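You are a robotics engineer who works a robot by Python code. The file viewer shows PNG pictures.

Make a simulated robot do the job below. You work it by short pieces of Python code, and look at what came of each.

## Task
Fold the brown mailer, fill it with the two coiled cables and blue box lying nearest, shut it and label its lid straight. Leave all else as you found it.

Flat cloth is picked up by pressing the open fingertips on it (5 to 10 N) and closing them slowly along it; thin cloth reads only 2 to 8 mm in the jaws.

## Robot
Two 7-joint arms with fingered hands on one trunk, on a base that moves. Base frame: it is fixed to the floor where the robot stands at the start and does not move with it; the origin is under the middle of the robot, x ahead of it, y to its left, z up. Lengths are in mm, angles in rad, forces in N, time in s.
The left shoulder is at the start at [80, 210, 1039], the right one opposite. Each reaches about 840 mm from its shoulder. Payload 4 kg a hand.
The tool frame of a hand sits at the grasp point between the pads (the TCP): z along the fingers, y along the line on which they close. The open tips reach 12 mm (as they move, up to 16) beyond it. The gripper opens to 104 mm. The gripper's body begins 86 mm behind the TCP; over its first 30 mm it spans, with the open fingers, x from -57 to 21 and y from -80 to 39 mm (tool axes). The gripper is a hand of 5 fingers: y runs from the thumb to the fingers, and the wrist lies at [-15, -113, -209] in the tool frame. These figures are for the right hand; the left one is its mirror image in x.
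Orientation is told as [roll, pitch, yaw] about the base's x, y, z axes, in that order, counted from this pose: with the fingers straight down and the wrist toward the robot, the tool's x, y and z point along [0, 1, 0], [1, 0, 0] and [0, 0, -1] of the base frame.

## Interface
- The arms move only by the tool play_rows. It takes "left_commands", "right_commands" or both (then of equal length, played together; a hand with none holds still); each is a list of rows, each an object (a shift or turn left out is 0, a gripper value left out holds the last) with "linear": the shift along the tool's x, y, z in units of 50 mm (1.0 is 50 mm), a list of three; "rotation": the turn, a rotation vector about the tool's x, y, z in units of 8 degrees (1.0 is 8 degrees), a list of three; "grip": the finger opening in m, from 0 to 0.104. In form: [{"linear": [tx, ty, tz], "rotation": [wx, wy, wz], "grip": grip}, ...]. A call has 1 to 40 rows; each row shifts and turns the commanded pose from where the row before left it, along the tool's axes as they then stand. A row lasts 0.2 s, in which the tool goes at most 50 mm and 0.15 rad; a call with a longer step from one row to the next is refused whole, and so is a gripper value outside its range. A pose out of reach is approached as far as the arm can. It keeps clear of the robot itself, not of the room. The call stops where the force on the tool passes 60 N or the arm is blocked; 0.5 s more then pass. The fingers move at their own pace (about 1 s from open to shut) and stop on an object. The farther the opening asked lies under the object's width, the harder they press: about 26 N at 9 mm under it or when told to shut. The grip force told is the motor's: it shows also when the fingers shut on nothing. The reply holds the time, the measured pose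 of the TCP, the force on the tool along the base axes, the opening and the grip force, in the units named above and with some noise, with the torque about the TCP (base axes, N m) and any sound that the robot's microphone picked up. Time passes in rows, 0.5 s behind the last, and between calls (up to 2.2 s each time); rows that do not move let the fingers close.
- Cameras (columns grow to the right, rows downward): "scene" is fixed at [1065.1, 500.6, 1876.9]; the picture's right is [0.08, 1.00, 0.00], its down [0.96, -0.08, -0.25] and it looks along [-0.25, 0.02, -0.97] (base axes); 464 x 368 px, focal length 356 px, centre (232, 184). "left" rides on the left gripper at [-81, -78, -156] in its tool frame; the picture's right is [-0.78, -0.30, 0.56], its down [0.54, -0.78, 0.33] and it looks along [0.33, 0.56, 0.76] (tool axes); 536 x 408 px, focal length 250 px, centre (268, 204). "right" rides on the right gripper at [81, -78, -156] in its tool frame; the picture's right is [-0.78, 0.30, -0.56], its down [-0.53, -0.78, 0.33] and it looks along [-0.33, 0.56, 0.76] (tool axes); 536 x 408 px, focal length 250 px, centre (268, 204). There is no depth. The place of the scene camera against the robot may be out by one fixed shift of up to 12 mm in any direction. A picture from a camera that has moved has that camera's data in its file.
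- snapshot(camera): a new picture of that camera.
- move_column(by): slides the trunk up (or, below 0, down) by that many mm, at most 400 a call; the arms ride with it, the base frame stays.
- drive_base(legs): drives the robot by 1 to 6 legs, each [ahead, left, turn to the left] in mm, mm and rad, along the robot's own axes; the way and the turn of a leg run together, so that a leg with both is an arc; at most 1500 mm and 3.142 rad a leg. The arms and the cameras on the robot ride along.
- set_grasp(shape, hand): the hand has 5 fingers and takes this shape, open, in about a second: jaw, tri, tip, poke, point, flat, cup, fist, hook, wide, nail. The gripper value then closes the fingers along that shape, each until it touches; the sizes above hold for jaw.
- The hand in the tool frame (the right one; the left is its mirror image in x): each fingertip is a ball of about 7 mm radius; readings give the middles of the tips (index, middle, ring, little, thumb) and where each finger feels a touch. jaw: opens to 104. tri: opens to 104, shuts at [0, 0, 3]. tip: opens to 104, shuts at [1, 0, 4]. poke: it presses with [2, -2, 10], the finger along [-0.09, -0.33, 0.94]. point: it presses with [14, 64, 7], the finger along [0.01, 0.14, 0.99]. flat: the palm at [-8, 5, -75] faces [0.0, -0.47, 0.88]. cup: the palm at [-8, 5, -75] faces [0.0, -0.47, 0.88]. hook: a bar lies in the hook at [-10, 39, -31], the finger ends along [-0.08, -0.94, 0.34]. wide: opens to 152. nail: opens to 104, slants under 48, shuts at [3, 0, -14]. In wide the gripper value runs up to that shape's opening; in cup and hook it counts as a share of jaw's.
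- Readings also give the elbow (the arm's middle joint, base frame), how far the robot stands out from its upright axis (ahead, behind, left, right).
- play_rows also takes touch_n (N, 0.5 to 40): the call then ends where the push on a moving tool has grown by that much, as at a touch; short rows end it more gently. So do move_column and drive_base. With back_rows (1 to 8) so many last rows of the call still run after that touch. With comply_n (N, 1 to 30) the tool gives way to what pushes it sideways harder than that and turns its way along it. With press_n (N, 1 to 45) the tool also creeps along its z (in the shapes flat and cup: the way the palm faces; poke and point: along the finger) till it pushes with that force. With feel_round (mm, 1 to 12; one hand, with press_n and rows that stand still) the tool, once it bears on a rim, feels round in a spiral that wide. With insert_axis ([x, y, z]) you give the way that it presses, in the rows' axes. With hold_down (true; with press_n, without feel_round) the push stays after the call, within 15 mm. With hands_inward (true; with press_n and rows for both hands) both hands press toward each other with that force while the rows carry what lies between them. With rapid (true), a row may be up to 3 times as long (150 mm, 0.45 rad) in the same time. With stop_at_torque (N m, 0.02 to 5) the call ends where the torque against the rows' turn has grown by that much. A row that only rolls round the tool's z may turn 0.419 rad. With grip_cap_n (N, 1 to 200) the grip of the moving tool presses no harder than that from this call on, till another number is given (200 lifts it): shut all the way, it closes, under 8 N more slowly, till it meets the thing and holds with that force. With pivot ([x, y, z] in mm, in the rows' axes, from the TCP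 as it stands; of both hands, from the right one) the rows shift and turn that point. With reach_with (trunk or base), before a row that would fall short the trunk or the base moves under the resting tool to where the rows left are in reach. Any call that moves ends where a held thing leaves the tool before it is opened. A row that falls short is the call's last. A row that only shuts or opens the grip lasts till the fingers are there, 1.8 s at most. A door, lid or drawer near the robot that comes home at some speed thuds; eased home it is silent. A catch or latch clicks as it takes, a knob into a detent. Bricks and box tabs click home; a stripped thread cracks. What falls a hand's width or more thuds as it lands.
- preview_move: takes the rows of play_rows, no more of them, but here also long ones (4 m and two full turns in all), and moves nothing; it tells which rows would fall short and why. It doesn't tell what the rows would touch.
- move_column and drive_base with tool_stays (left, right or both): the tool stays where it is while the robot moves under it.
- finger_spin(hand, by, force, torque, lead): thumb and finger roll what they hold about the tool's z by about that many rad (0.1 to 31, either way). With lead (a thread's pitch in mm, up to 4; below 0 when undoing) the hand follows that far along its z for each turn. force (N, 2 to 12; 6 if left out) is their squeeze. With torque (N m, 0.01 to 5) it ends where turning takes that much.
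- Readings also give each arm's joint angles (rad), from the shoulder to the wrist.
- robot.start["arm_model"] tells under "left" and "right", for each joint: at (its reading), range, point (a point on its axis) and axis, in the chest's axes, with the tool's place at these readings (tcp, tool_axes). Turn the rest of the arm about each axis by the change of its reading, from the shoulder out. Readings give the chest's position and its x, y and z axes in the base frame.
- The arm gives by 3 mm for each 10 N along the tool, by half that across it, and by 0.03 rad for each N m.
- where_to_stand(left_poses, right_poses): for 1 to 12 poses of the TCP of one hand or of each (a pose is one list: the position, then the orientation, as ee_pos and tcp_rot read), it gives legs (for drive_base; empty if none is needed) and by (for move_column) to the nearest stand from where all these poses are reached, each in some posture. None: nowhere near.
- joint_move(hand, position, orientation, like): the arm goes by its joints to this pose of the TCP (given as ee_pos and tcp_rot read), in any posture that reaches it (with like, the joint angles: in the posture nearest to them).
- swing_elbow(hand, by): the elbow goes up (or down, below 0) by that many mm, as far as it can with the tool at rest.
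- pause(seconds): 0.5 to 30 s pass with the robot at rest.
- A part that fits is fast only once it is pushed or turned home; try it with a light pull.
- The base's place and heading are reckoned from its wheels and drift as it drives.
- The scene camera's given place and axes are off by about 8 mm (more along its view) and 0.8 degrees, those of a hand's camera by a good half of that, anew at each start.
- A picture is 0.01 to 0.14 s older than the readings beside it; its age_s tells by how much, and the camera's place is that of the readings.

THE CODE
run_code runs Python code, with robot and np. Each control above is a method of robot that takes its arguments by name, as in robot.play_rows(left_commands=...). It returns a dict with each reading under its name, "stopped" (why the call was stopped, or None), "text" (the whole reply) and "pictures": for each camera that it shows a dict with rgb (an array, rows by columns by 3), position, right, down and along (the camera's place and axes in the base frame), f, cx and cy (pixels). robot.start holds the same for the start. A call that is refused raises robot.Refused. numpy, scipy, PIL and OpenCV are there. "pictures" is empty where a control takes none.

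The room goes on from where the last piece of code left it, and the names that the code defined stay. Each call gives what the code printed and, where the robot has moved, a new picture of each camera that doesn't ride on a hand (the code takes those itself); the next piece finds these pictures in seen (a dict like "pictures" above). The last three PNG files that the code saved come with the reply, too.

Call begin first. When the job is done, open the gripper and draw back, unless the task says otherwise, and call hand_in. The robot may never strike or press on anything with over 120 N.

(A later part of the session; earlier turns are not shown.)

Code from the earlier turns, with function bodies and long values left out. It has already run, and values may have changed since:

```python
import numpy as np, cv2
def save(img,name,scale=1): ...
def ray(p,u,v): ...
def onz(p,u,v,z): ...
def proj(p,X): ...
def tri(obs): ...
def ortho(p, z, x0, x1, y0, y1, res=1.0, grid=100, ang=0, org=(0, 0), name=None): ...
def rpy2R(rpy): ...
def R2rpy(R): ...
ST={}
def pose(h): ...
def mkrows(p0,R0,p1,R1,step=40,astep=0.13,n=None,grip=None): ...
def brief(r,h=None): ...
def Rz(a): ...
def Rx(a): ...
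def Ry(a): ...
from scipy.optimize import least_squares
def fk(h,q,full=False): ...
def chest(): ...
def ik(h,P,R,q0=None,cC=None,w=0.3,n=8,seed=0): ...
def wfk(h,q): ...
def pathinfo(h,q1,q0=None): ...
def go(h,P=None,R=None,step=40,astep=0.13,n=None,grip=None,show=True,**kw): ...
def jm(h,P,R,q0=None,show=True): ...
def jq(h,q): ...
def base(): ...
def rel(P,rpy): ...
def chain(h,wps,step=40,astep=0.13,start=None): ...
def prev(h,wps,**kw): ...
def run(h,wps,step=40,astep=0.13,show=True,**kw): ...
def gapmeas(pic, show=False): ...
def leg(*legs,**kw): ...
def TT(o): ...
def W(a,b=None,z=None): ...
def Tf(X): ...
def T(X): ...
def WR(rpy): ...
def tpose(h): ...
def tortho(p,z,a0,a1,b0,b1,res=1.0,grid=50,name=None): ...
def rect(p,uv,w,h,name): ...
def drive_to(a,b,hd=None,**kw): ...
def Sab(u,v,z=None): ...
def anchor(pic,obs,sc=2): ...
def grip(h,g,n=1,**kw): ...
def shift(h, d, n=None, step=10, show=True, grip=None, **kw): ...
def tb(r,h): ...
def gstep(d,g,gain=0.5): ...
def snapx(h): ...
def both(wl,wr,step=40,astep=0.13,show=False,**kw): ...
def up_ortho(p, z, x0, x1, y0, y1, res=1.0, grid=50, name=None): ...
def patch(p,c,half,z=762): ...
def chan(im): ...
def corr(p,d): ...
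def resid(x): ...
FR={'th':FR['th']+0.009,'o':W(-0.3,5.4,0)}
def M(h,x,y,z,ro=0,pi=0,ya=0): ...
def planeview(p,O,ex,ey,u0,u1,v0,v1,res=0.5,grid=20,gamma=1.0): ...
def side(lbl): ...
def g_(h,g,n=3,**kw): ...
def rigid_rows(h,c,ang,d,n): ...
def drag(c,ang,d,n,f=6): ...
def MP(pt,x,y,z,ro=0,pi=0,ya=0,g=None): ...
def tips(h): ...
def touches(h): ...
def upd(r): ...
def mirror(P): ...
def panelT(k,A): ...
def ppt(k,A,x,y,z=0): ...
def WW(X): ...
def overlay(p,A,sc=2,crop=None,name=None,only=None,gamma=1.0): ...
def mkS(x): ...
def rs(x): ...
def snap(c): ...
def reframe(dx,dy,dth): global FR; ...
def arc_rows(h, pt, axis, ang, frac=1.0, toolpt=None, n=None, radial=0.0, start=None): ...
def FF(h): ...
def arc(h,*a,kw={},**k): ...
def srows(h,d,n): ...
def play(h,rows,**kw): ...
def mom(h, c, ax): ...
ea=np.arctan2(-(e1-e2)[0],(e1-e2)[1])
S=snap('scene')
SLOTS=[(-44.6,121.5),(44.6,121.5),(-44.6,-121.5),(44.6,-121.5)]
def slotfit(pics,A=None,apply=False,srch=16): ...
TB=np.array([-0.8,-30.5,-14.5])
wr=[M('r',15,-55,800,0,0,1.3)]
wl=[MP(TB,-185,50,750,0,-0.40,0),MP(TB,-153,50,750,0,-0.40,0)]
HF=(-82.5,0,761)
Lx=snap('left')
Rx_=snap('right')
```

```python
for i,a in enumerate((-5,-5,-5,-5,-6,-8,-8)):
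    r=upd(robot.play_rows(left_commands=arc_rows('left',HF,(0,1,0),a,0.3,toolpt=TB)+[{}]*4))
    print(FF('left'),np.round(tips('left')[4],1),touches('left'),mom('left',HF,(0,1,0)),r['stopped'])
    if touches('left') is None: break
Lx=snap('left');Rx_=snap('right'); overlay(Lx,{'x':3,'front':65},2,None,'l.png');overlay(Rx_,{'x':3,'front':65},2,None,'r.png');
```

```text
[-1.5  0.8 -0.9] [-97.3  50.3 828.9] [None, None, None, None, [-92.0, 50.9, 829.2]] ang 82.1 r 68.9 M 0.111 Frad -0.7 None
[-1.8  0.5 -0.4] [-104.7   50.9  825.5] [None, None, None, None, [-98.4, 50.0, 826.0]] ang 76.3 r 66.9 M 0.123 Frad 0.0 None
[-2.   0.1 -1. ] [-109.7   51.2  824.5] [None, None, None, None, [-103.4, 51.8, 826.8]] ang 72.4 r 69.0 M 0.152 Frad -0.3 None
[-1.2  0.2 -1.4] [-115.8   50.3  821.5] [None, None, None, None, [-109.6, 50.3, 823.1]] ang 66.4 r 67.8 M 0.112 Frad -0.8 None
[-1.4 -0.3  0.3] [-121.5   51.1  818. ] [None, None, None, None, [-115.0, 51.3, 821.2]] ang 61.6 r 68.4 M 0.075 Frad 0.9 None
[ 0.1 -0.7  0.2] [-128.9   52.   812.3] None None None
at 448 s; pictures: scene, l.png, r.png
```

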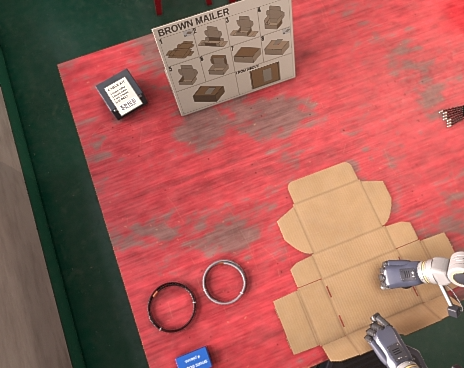

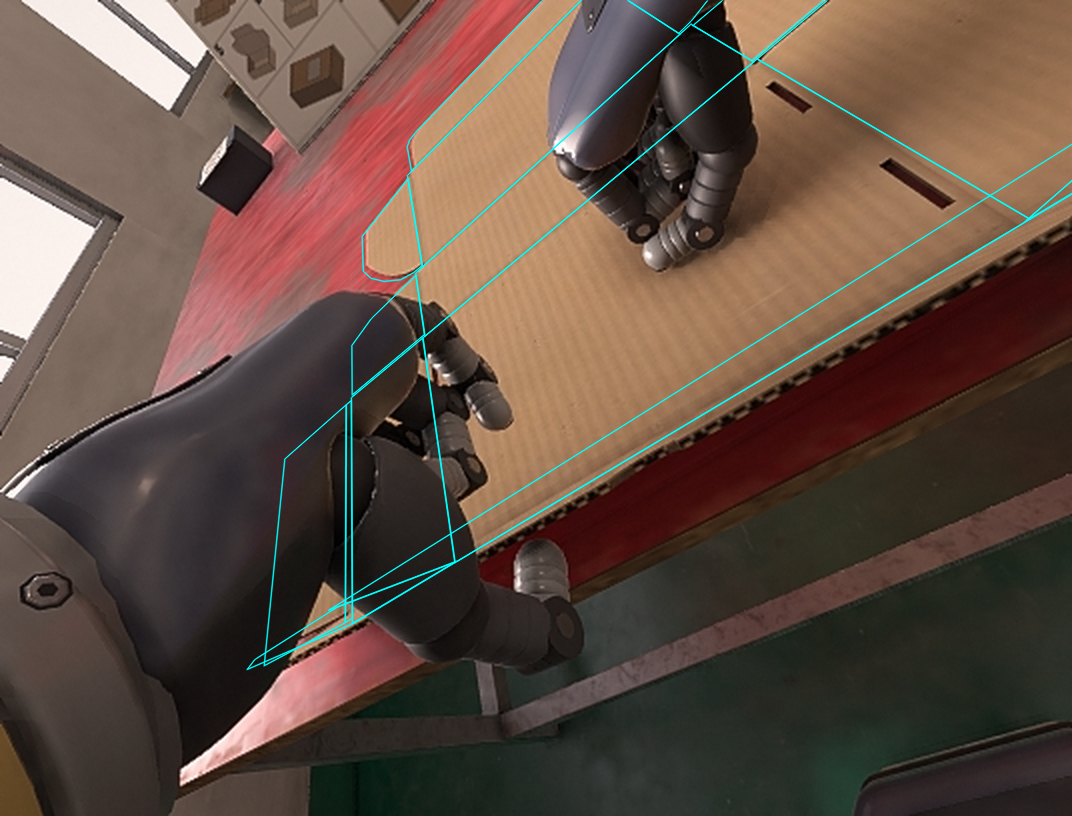

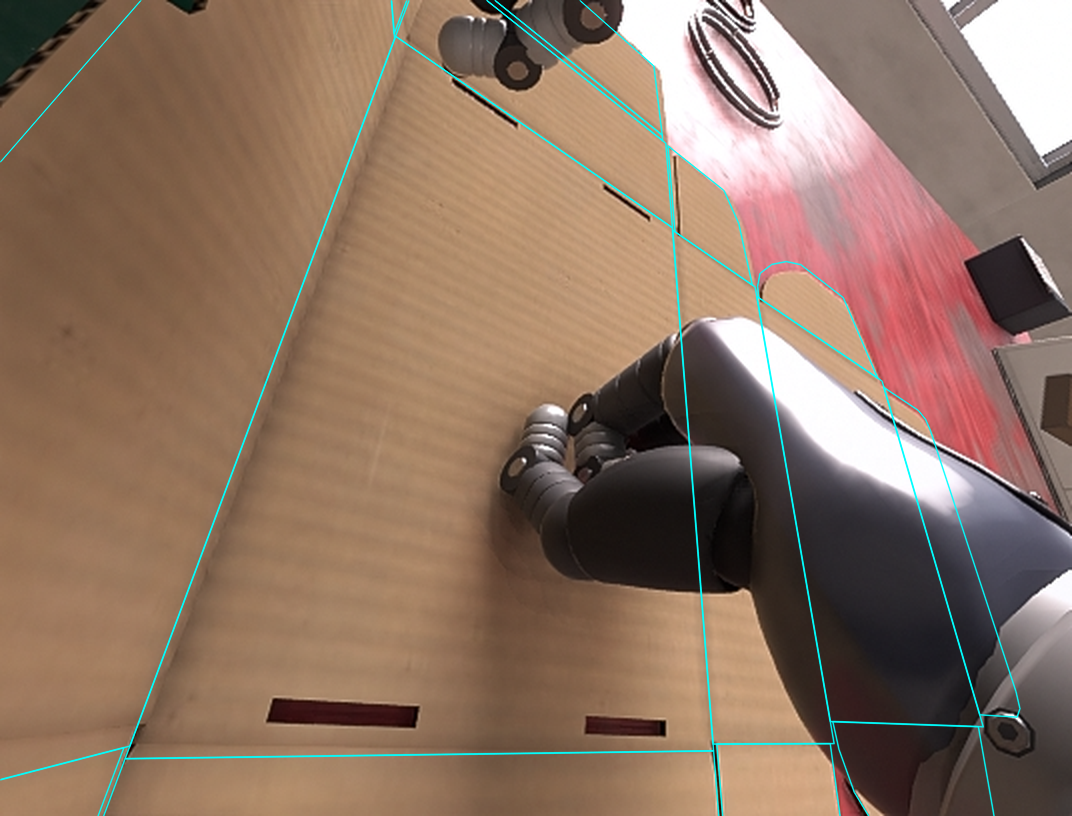

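```python
def Aview(A,g=1.0):
    global Lx,Rx_
    Lx=snap('left');Rx_=snap('right'); overlay(Lx,A,2,None,'l.png',gamma=g);overlay(Rx_,A,2,None,'r.png',gamma=g)
for i,(a,fr) in enumerate(((30,0.2),(15,0.2),(12,0.2),(10,0.2))):
    r=upd(robot.play_rows(left_commands=arc_rows('left',HF,(0,1,0),a,fr,toolpt=TB)+[{}]*4))
    print(FF('left'),FF('right'),np.round(tips('left')[4],1),touches('left'),mom('left',HF,(0,1,0)),r['stopped'])
    if touches('left') is None or np.linalg.norm(FF('left'))>10: break
Aview({'x':3,'front':118})
```

```text
[-3.2 -0.5 -1.2] [ 1.9  0.8 12.4] [-97.6  51.9 828.9] [None, None, None, None, [-90.7, 51.5, 830.4]] ang 83.3 r 69.9 M 0.232 Frad -0.8 None
[-3.6 -0.2  0.7] [ 2.1  0.5 13.6] [-79.1  51.4 828. ] [None, None, None, None, [-73.4, 51.0, 828.2]] ang 97.7 r 67.8 M 0.248 Frad 0.2 None
[-4.3 -0.8 -0.1] [ 2.6  2.5 12.7] [-66.   51.8 825.9] [None, None, None, None, [-60.6, 53.4, 821.2]] ang 110.0 r 64.1 M 0.257 Frad -1.6 None
[-4.6 -0.7 -0.1] [ 1.9  0.8 12.3] [-54.2  51.6 824.4] [None, None, None, None, [-51.3, 55.0, 813.8]] ang 120.6 r 61.3 M 0.240 Frad -2.4 None
at 456 s; pictures: scene, l.png, r.png
```

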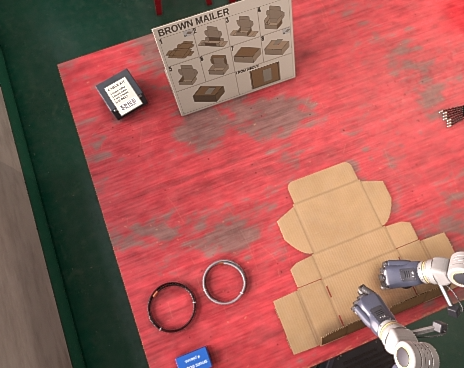

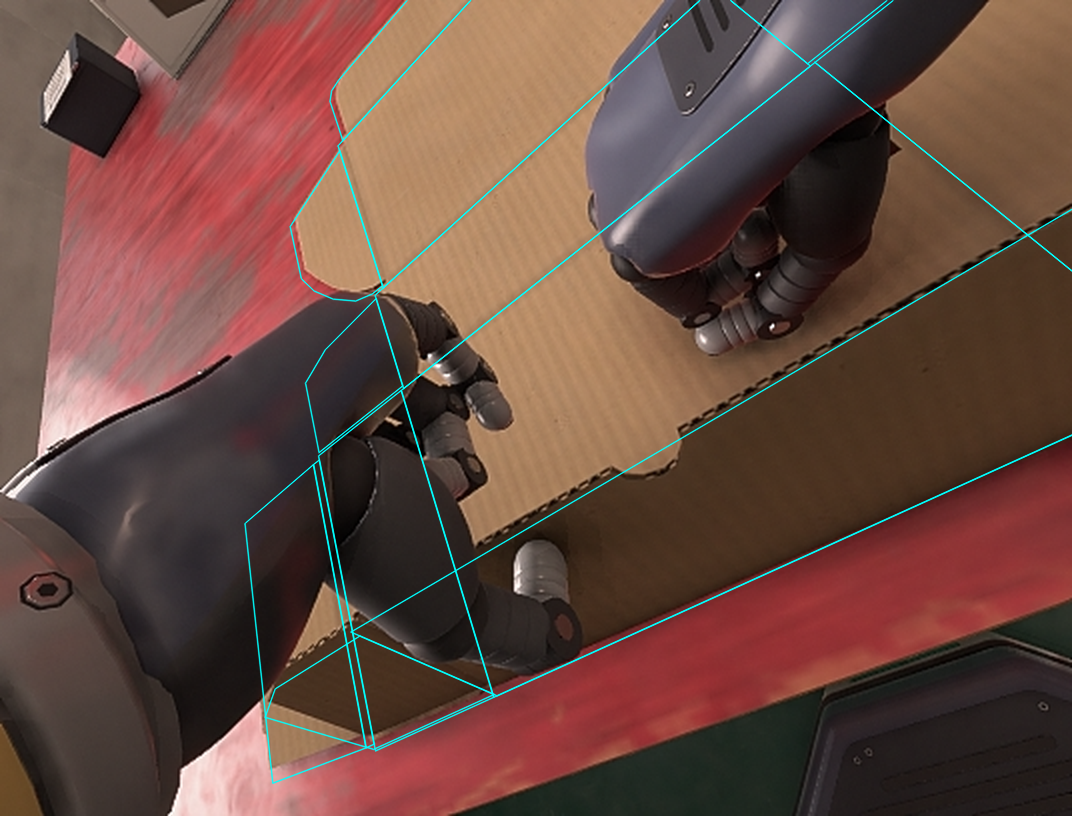

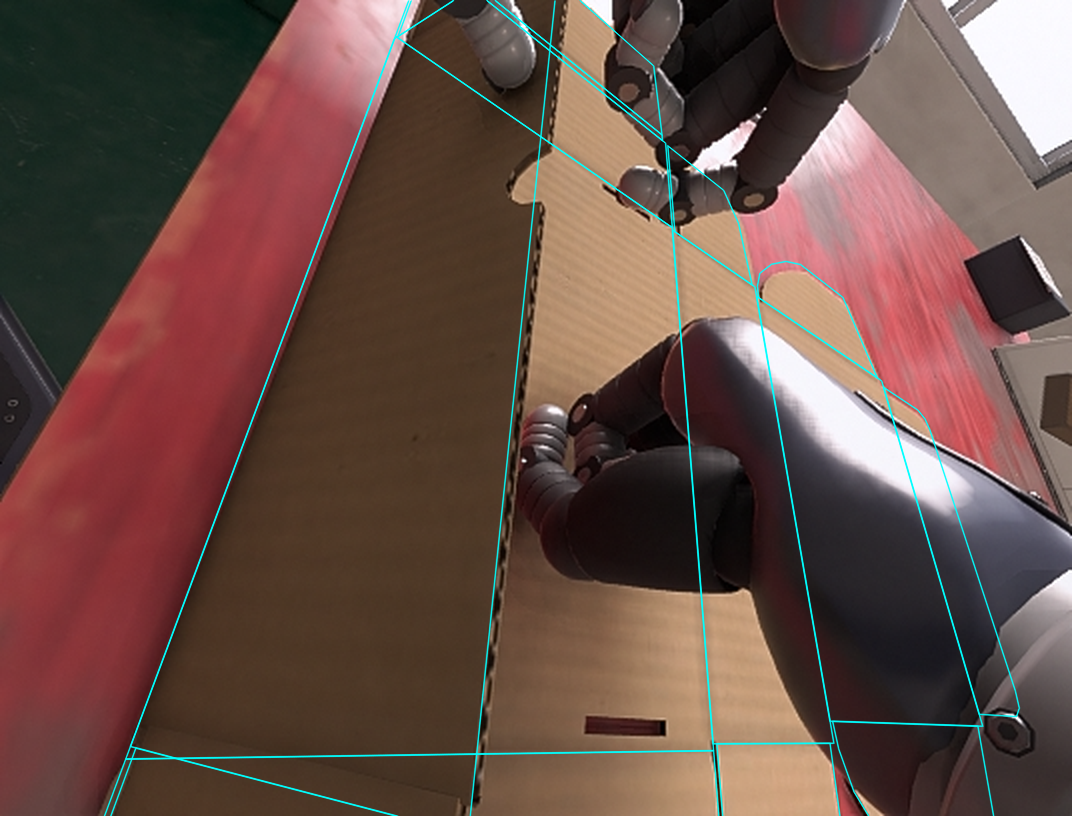

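```python
def fitA(A,free,obs,sc=2,verbose=True):
    # obs: (picture, panel, (x,y), (u,v)) for a point, or (picture, panel, (x1,y1,x2,y2), (u,v)) for a pixel on an edge
    def f(x):
        B=dict(A); B.update(zip(free,x)); r=[]
        for p,k,q,uv in obs:
            uv=np.array(uv)/sc
            if len(q)==4:
                a=WW(ppt(k,B,*q[:2])); b=WW(ppt(k,B,*q[2:])); o,d=ray(p,*uv); n=np.cross(a-o,b-o); r.append(p['f']*d@n/np.linalg.norm(n))
            else: r+=list(proj(p,WW(ppt(k,B,*q)))-uv)
        return np.array(r)
    o=least_squares(f,[float(A.get(k,0)) for k in free],x_scale=[0.01 if k in('th','rx','ry') else 1 for k in free]); B=dict(A); B.update(zip(free,o.x))
    if verbose: print({k:round(float(v),3 if k in('th','rx','ry') else 1) for k,v in zip(free,o.x)},'res',np.round(o.fun,1))
    return B
r=upd(robot.play_rows(left_commands=arc_rows('left',HF,(0,1,0),-45,0.2,toolpt=TB)+[{}]*4)); print(touches('left'))
shift('left',[-5,0,60],step=15)
upd(robot.pause(seconds=3))
Aview({'x':3,'front':90})
```

```text
None
left T [-79.3  51.6 872.1] [ 0.003 -0.02   0.004] F [-0.  -0.4 -1.1] w 46.1 gf 0.0 touch None
at 465 s; pictures: scene, l.png, r.png
```

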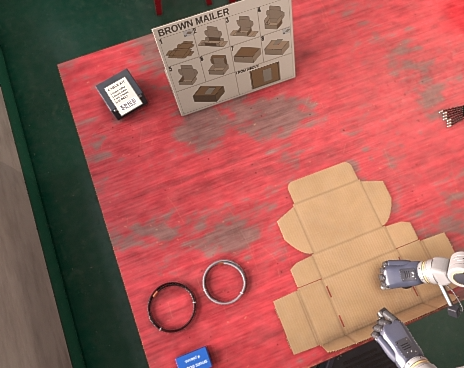

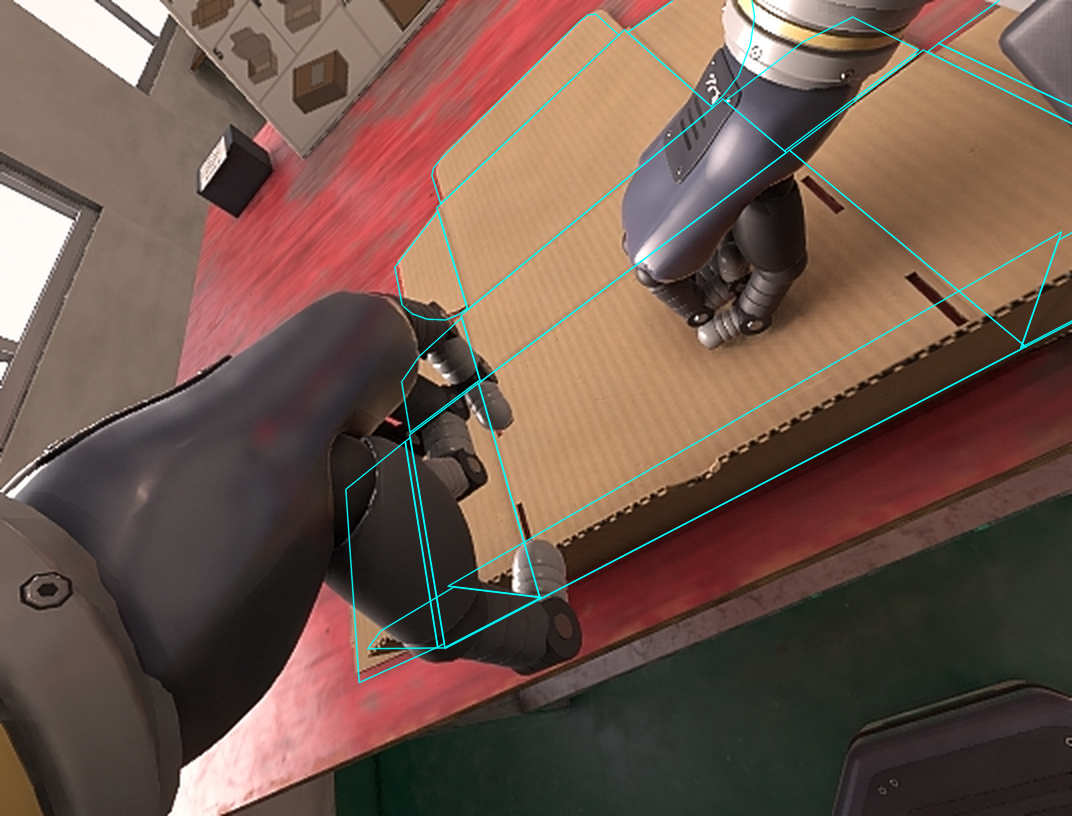

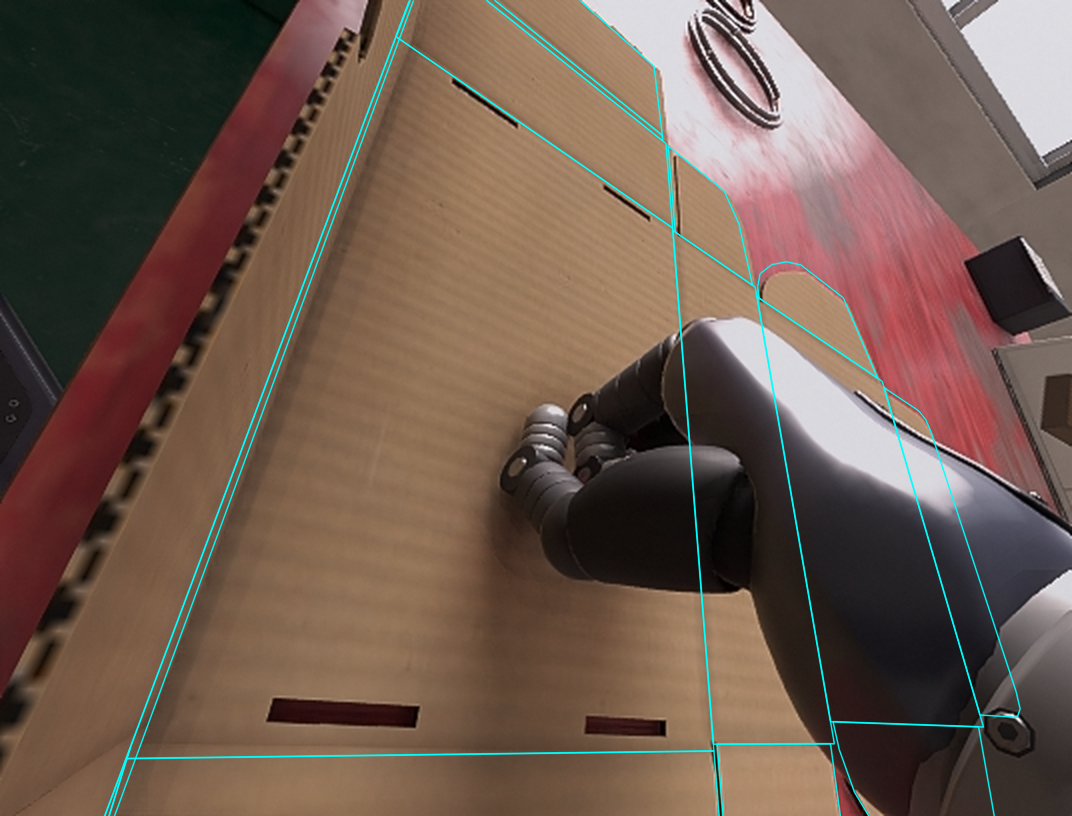

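```python
slotfit([Lx,Rx_],{'x':3})
A=fitA({'x':4,'front':80},['front','x'],[(Lx,'front',(-164,-126,-164,126),(850,392)),(Lx,'front',(-164,-126,-164,126),(600,527)),(Rx_,'front',(-164,-126,-164,126),(203,305)),(Rx_,'front',(-164,-126,-164,126),(60,630)),(Rx_,'front',(-85,-126,-85,126),(245,480))])
```

```text
slots n 3 x,y [4.5 1.5] th -0.0197 res 1.0
{'front': 81.1, 'x': 6.1} res [-2.4 -1.1 -1.2  2.2 -0.2]
at 465 s; pictures: none, as the robot has not moved
```

```python
reframe(4.5,1.5,-0.017)
shift('right',[0,0,12],step=6,show=False)
run('right',[M('r',38,-55,757,0,0,1.35)],show=False)
shift('right',[0,0,-10],step=2,touch_n=2); play('right',[{}]*6,press_n=14,hold_down=True)
HF=(-85,0,761)
def onarc(H,ang,r,off,y):
    a=np.radians(ang); return (H[0]-r*np.cos(a)-off*np.sin(a), y, H[2]+r*np.sin(a)-off*np.cos(a))
run('left',[MP(TB,-115,50,880,0,0.0,0),MP(TB,*onarc(HF,76,69,9,50),0,0.0,0)],step=15,show=False); tb(ST,'left')
for i,(a,fr) in enumerate(((40,0.3),(10,0.3),(7,0.3))):
    r=upd(robot.play_rows(left_commands=arc_rows('left',HF,(0,1,0),a,fr,toolpt=TB)+[{}]*4))
    print(FF('left'),FF('right'),np.round(tips('left')[[0,4]],1),touches('left'),mom('left',HF,(0,1,0)),r['stopped'])
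    if touches('left') is None or np.linalg.norm(FF('left'))>10: break
Aview({'front':133})
```

```text
right T [ 38.1 -53.8 750.9] [-0.004 -0.002  1.358] F [-0.2  0.4  0.8] w 95.9 gf 0.2 touch [None, None, None, None, [14.8, 15.0, -11.4]]
  STOPPED stopped in row 5 (right hand): the force on the tool changed by as much as was asked; the commanded pose now lies on the row's line, as far along as the tool got
right T [ 40.2 -56.3 750.1] [-1.000e-03 -1.600e-02  1.362e+00] F [-2.7 -4.7 16.3] w 95.9 gf 0.0 touch [None, None, None, None, [16.0, 17.2, -14.0]]
    tips [[33.4, -61.0, 807.5], [24.3, -33.1, 773.1]] touches [None, None, None, None, [28.1, -36.3, 764.4]] other F [1.1 0.6 0.3]
left T [-79.7  51.6 810.7] [-0.003  0.001 -0.005] F [-0.3 -0.2  0.6] w 46.1 gf 0.1 touch None
[-3.8  0.9  0. ] [-1.7 -2.8 13.4] [[ -2.7  49.4 812.5]
 [-62.6  49.6 826.7]] [None, None, None, None, [-58.4, 51.5, 819.4]] ang 114.5 r 64.2 M 0.222 Frad -1.6 None
[-4.   0.9  0.8] [-1.5 -2.6 12.8] [[  5.4  49.9 805. ]
 [-53.8  50.3 822.4]] [None, None, None, None, [-51.9, 53.7, 813.3]] ang 122.3 r 61.9 M 0.236 Frad -1.5 None
[-3.4  0.3  1.6] [-0.6 -2.5 13.3] [[ 14.   51.  800. ]
 [-44.4  51.5 819.7]] [None, None, None, None, [-42.3, 55.0, 809.4]] ang 131.4 r 64.5 M 0.233 Frad -1.0 None
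at 477 s; pictures: scene, l.png, r.png
```

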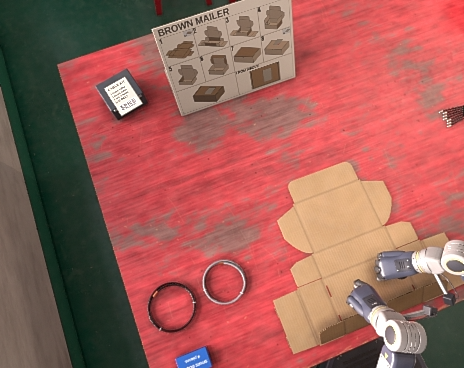

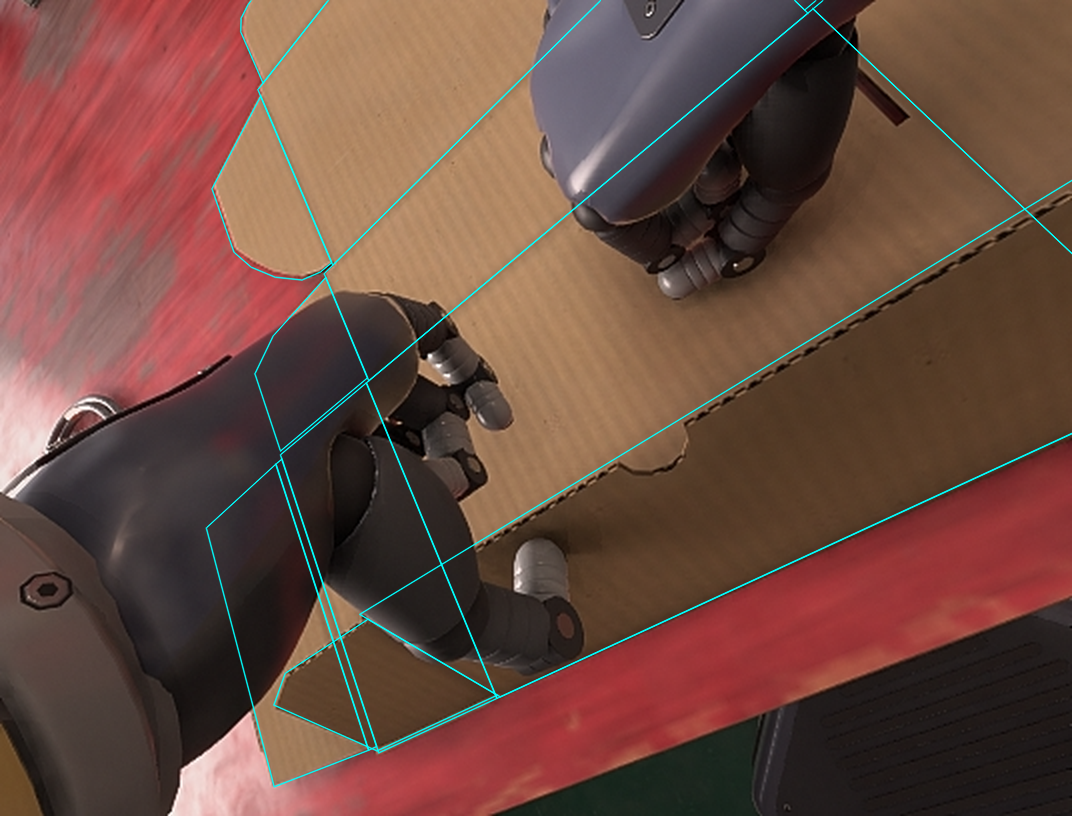

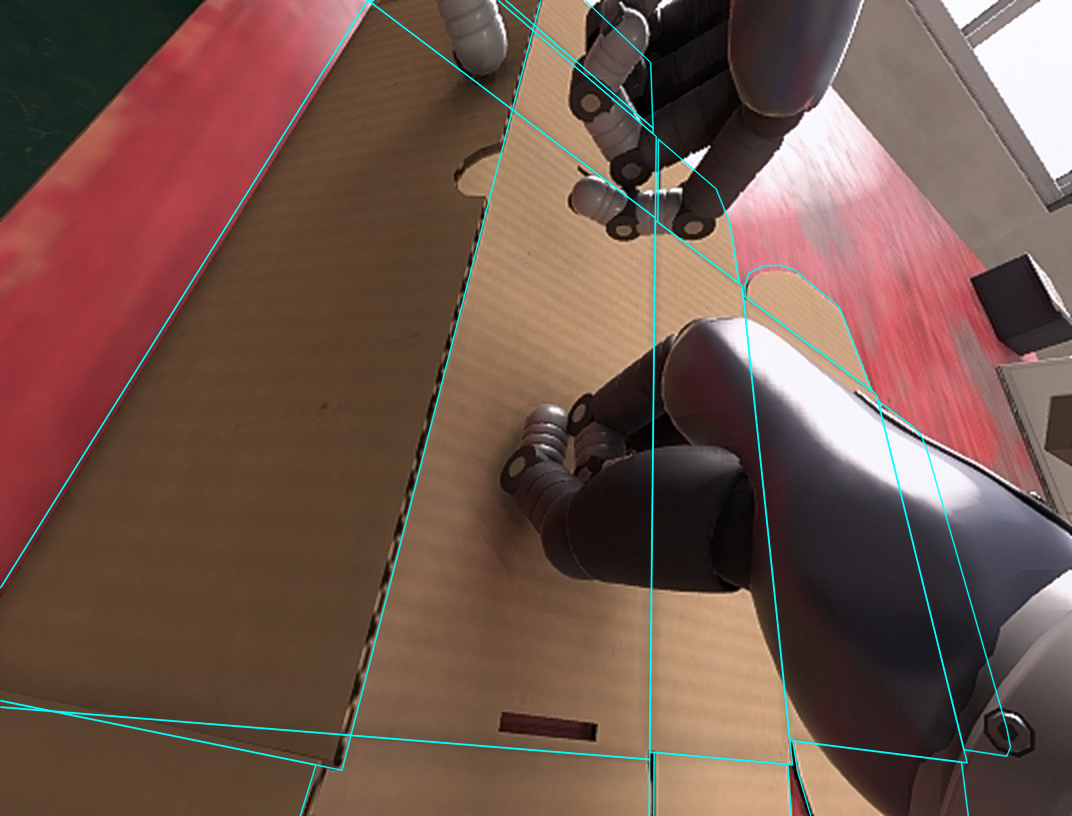

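```python
r=upd(robot.play_rows(left_commands=arc_rows('left',HF,(0,1,0),3,0.3,toolpt=TB)+[{}]*4)); print(mom('left',HF,(0,1,0)))
r=upd(robot.play_rows(left_commands=arc_rows('left',HF,(0,1,0),-52,0.3,toolpt=TB)+[{}]*4)); print(touches('left'))
shift('left',[-5,0,60],step=15)
upd(robot.pause(seconds=3))
Aview({'front':90})
```

```text
ang 133.6 r 63.0 M 0.286 Frad -0.7
None
left T [-78.1  51.5 871.8] [ 0.003  0.035 -0.   ] F [-0.  -0.9  0.3] w 44.8 gf 0.0 touch None
at 487 s; pictures: scene, l.png, r.png
```

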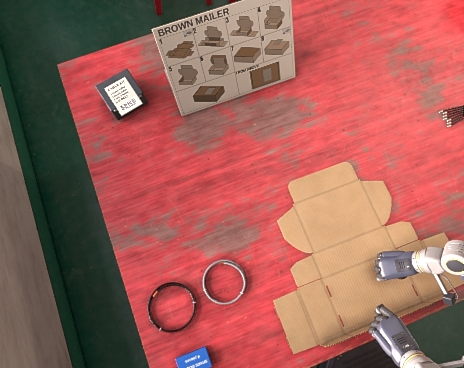

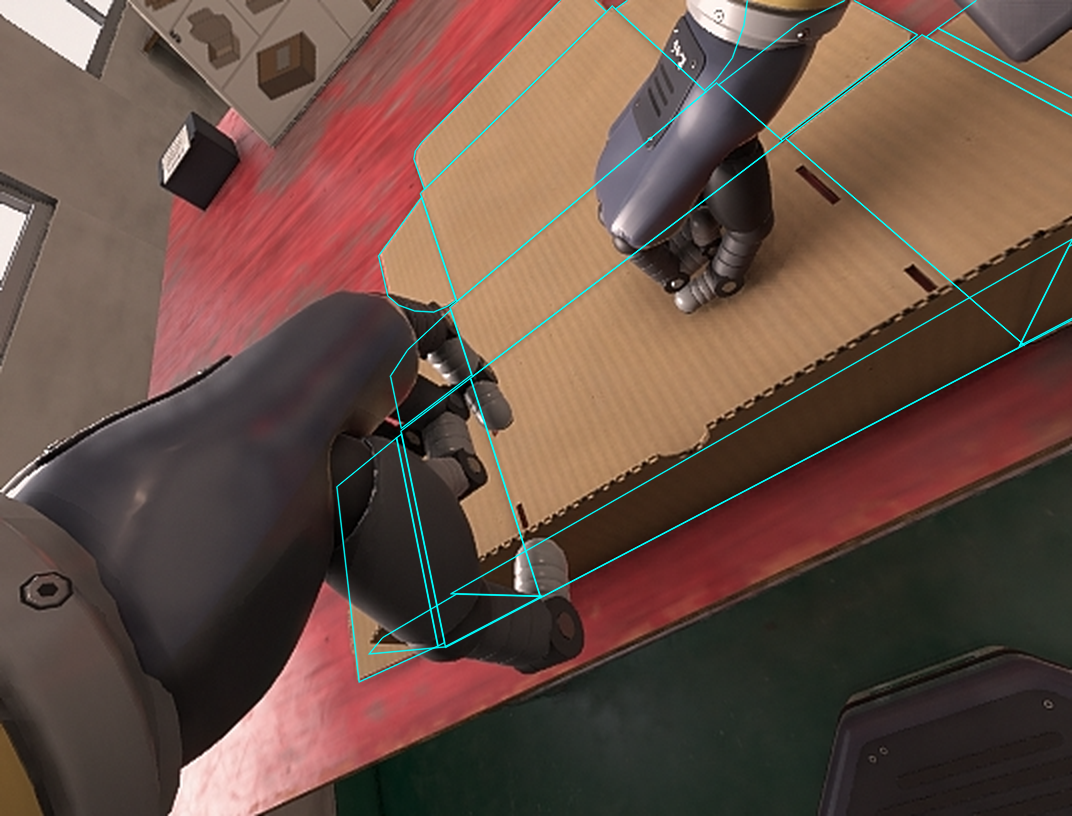

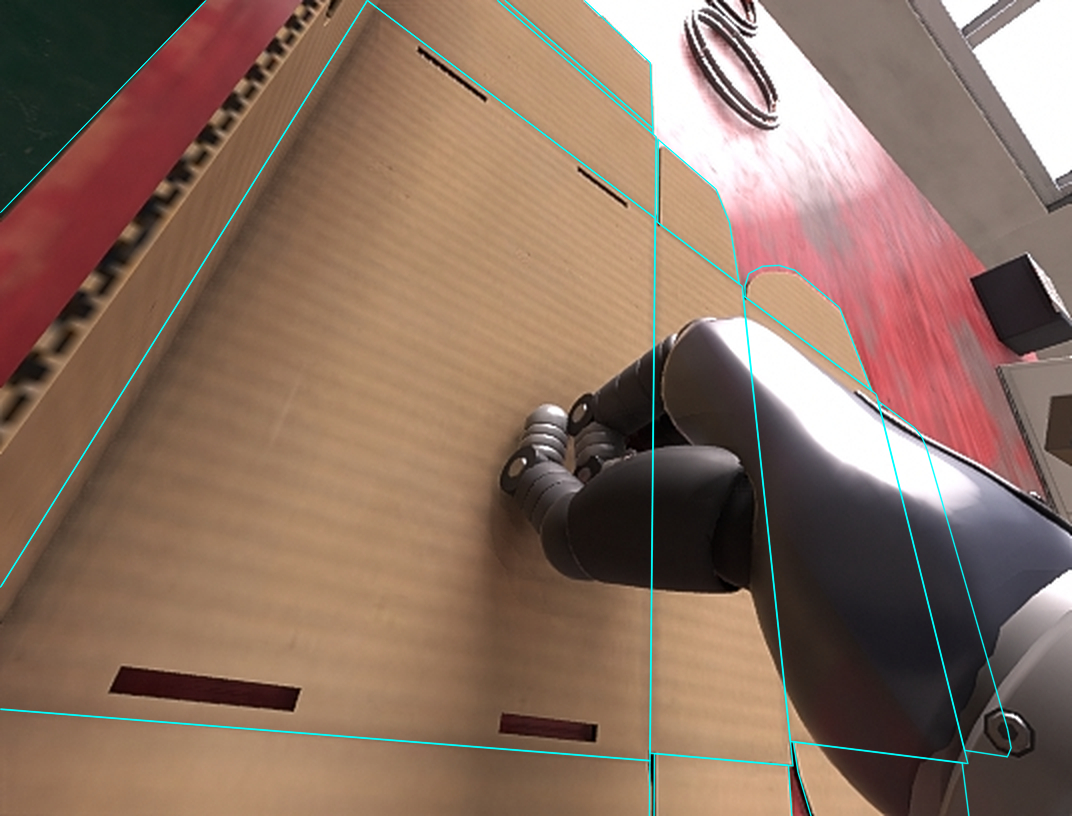

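```python
def cC(x,y,z,hd=0):
    return W(x+2,y,z),Rz(FR['th']+hd)
def tik(h,PR,c,q0=None):
    o=ik(h,PR[0],PR[1],q0=q0 if q0 is not None else [0.6,0.7,-0.6,1.8,0.7,-1.2,0],cC=c)[0]; return (o[0],o[1],o[2].tolist(),T(o[3]).tolist())
print(T(base()[0]))
for st in [(-440,-40,1150),(-440,-40,1200),(-420,-60,1180)]:
    c=cC(*st); print(st)
    for ro in (0,0.4):
        print('  R',ro,tik('right',M('r',-78,95,828,ro,0,0),c),tik('right',M('r',-70,85,893,ro+0.13,0.08,0),c))
    print('  L',tik('left',MP(TB,235,170,785,0,-0.55,-1.0),c))
```

```text
[-488.   -13.4    0. ]
(-440, -40, 1150)
  R 0 (np.float64(0.0), np.float64(0.28), [-1.08, 0.47, -0.03, 1.6, -0.56, -1.73, 0.92], [-303.0, -147.1, 874.0]) (np.float64(0.0), np.float64(0.14), [-0.98, 0.57, -0.01, 1.75, -0.42, -1.87, 0.83], [-277.4, -129.9, 887.0])
  R 0.4 (np.float64(0.0), np.float64(0.57), [-0.52, 0.26, -0.53, 1.84, -0.27, -1.44, 1.17], [-301.9, -230.7, 856.0]) (np.float64(0.0), np.float64(0.44), [-0.0, 0.56, -1.06, 1.97, 0.13, -1.57, 1.41], [-208.7, -268.2, 890.0])
  L (np.float64(0.0), np.float64(0.22), [0.3, 1.02, -0.02, 0.26, 1.29, -1.21, -1.76], [-125.4, 240.5, 976.0])
(-440, -40, 1200)
  R 0 (np.float64(0.0), np.float64(0.4), [-1.03, 0.39, -0.1, 1.53, -0.53, -1.61, 1.02], [-307.6, -169.4, 916.0]) (np.float64(0.0), np.float64(0.25), [-0.78, 0.47, -0.28, 1.71, -0.31, -1.76, 0.98], [-270.5, -171.5, 924.0])
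  R 0.4 (np.float64(0.0), np.float64(0.75), [-0.55, 0.16, -0.48, 1.75, -0.32, -1.26, 1.19], [-328.4, -243.0, 901.0]) (np.float64(0.0), np.float64(0.61), [-0.36, 0.24, -0.56, 1.9, -0.09, -1.4, 1.14], [-304.2, -241.9, 905.0])
  L (np.float64(10.5), np.float64(0.0), [0.28, 1.06, 0.79, 0.03, 0.57, -1.15, -1.96], [-110.3, 223.9, 1041.0])
(-420, -60, 1180)
  R 0 (np.float64(0.0), np.float64(0.3), [-1.02, 0.46, -0.21, 1.52, -0.51, -1.7, 1.08], [-275.9, -175.5, 902.0]) (np.float64(0.0), np.float64(0.21), [-1.06, 0.52, -0.01, 1.7, -0.44, -1.8, 0.92], [-275.3, -156.7, 910.0])
  R 0.4 (np.float64(0.0), np.float64(0.65), [-0.72, 0.21, -0.41, 1.76, -0.36, -1.36, 1.24], [-300.2, -247.3, 883.0]) (np.float64(0.0), np.float64(0.52), [-0.51, 0.29, -0.51, 1.92, -0.14, -1.49, 1.22], [-273.4, -245.3, 888.0])
  L (np.float64(0.0), np.float64(0.19), [0.34, 0.97, -0.0, 0.23, 1.29, -1.24, -1.84], [-116.1, 227.9, 996.0])
at 487 s; pictures: none, as the robot has not moved
```

```python
shift('right',[0,0,130],step=30,show=False)
both([M('l',-60,200,900,0,0,-0.3)],[M('r',-60,-200,900,0,0,0.3)])
upd(robot.set_grasp(shape='tri',hand='right'))
drive_to(-400,0,0)
r=upd(robot.move_column(by=-15)); print(r['chest position'])
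Aview({'front':96}); slotfit([Lx,Rx_],apply=True); print(T(base()[0]),base()[1]-FR['th'])
Aview({'front':96})
```

```text
base [-401.7    0.9] -6.2725 stopped None dt 2.0 [504.0, 270.0, 301.0, 389.0]
[1394.6, 1203.0, 1137.9]
slots n 4 x,y [1.2 2. ] th 0.0 res 0.5
[-403.    -1.1    0. ] -6.2725105828152605
at 495 s; pictures: scene, l.png, r.png
```

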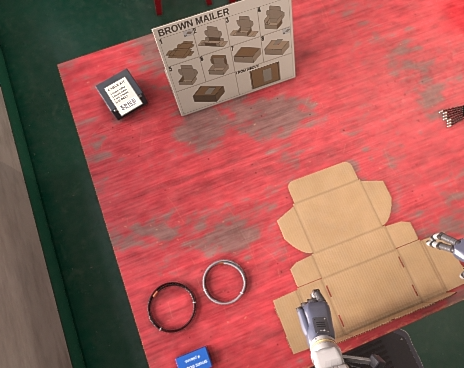

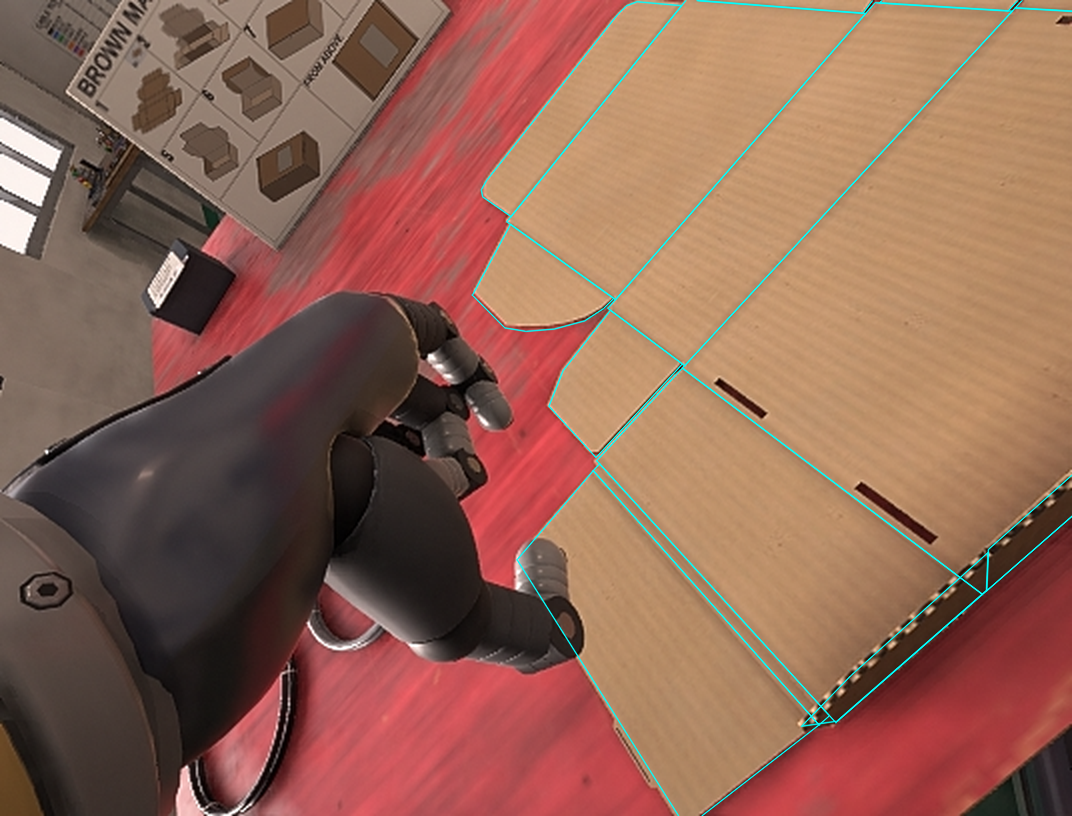

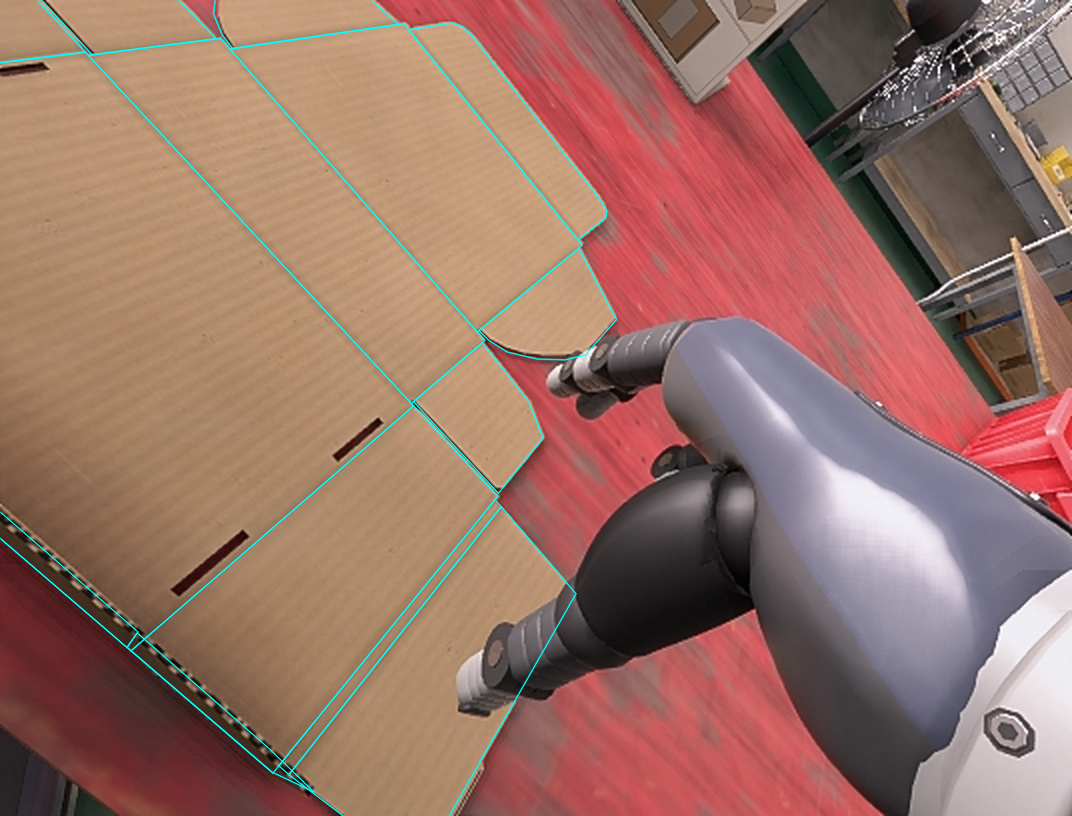

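```python
wl=[M('l',80,260,880,0,-0.3,-0.7),MP(TB,185,252,790,0,-0.55,-1.05)]
wr=[M('r',-70,-30,900,0.2,0.0,0.1)+(0.045,),M('r',-75,78,872,0.4,0.05,0)+(0.04,)]
if prev('left',wl): run('left',wl,show=False); tb(ST,'left'); print(ST['left_joint angles'],T(ST['left_elbow']))
if prev('right',wr): run('right',wr,show=False); tb(ST,'right'); print(ST['right_joint angles'],T(ST['right_elbow']))
Aview({'front':96})
```

```text
8 every row is in reach
left T [200.5 223.8 794.4] [ 0.004 -0.552 -1.055] F [ 0.2  0.7 -0.7] w 44.8 gf 0.1 touch None
[0.463, 0.696, -0.086, 0.873, 1.25, -1.461, -1.536] [-165.2  293.5  894.8]
8 every row is in reach
right T [-73.2  77.8 871.3] [ 0.396  0.049 -0.002] F [-0.2 -0.1  0.1] w 39.6 gf 0.1 touch None
[0.059, 0.4, -1.133, 2.162, -0.047, -1.754, 1.278] [-214.  -231.9  855.7]
at 500 s; pictures: scene, l.png, r.png
```

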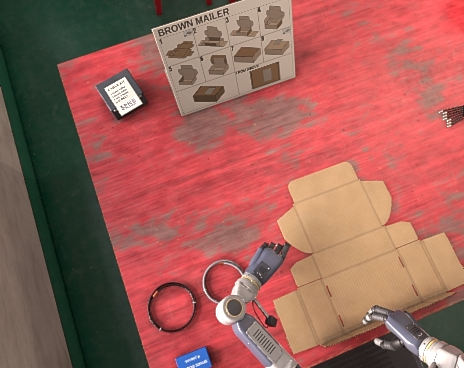

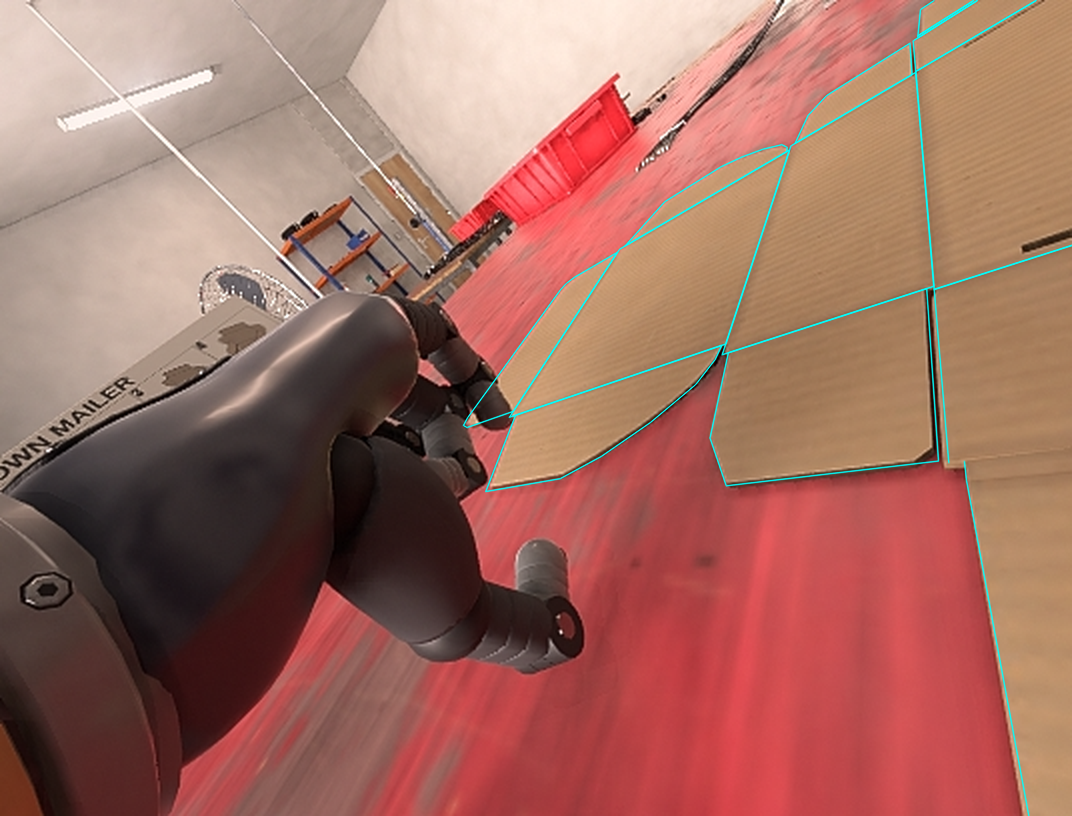

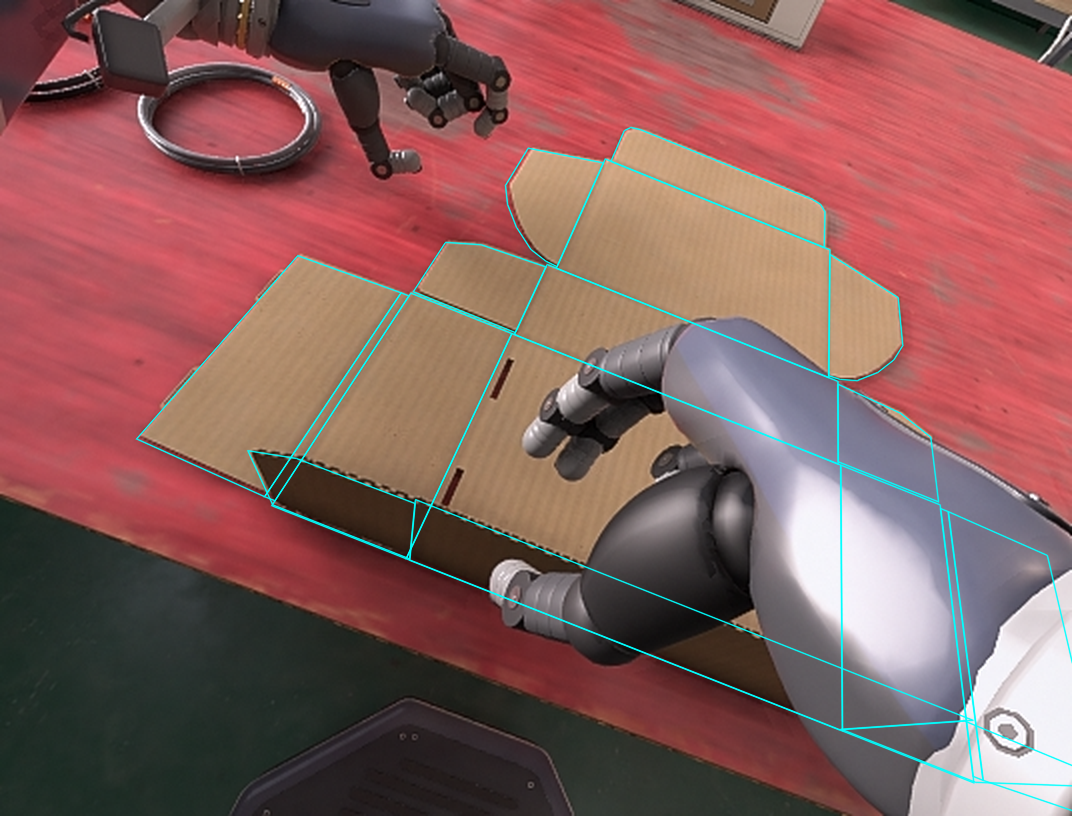

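```python
r=run('right',[M('r',-79,97,826,0.4,0.05,0)],step=6,show=False,touch_n=4); tb(r,'right'); print(T(ST['right_elbow']))
if not r['stopped']:
    grip('right',0.0,n=4,grip_cap_n=15); print(touches('right'))
    play('right',arc_rows('right',(78,-289,760),(0.861,0.509,0),9,1.0,n=12)+[{}]*2)
A={'front':96,'rx':0.135,'ry':0.08,'z':44,'x':2,'y':-3}
Aview(A)
```

```text
right T [-78.6  95.  826.2] [ 0.396  0.049 -0.002] F [0.1 0.2 0.4] w 39.6 gf 0.0 touch None
[-254.3 -232.7  841. ]
right pos [1152.1, 974.0, 826.5] rot [0.398, 0.048, -2.671] F [0.0, -0.3, 1.2] w 0.1 gf 14.6
right_touch [[8.9, -0.8, 4.4], [-8.8, -0.2, 3.5], None, None, [0.3, -3.7, 2.8]]
[[-79.5, 105.0, 825.9], [-79.2, 88.3, 819.9], None, None, [-82.5, 96.4, 824.2]]
right T [-71.1  83.  889.6] [0.537 0.133 0.015] F [ 0.  -0.8 -0.5] w 0.1 gf 15.2 touch [[7.7, -0.8, 4.2], [-9.3, -0.9, 3.0], None, None, [-1.0, -3.7, 3.0]]
    tips [[-68.6, 91.4, 890.0], [-80.3, 83.3, 887.4]] touches [[-72.0, 91.8, 890.0], [-72.9, 76.5, 882.4], None, None, [-75.2, 83.6, 887.0]] other F [-0.5  0.   0.8]
at 508 s; pictures: scene, l.png, r.png
```

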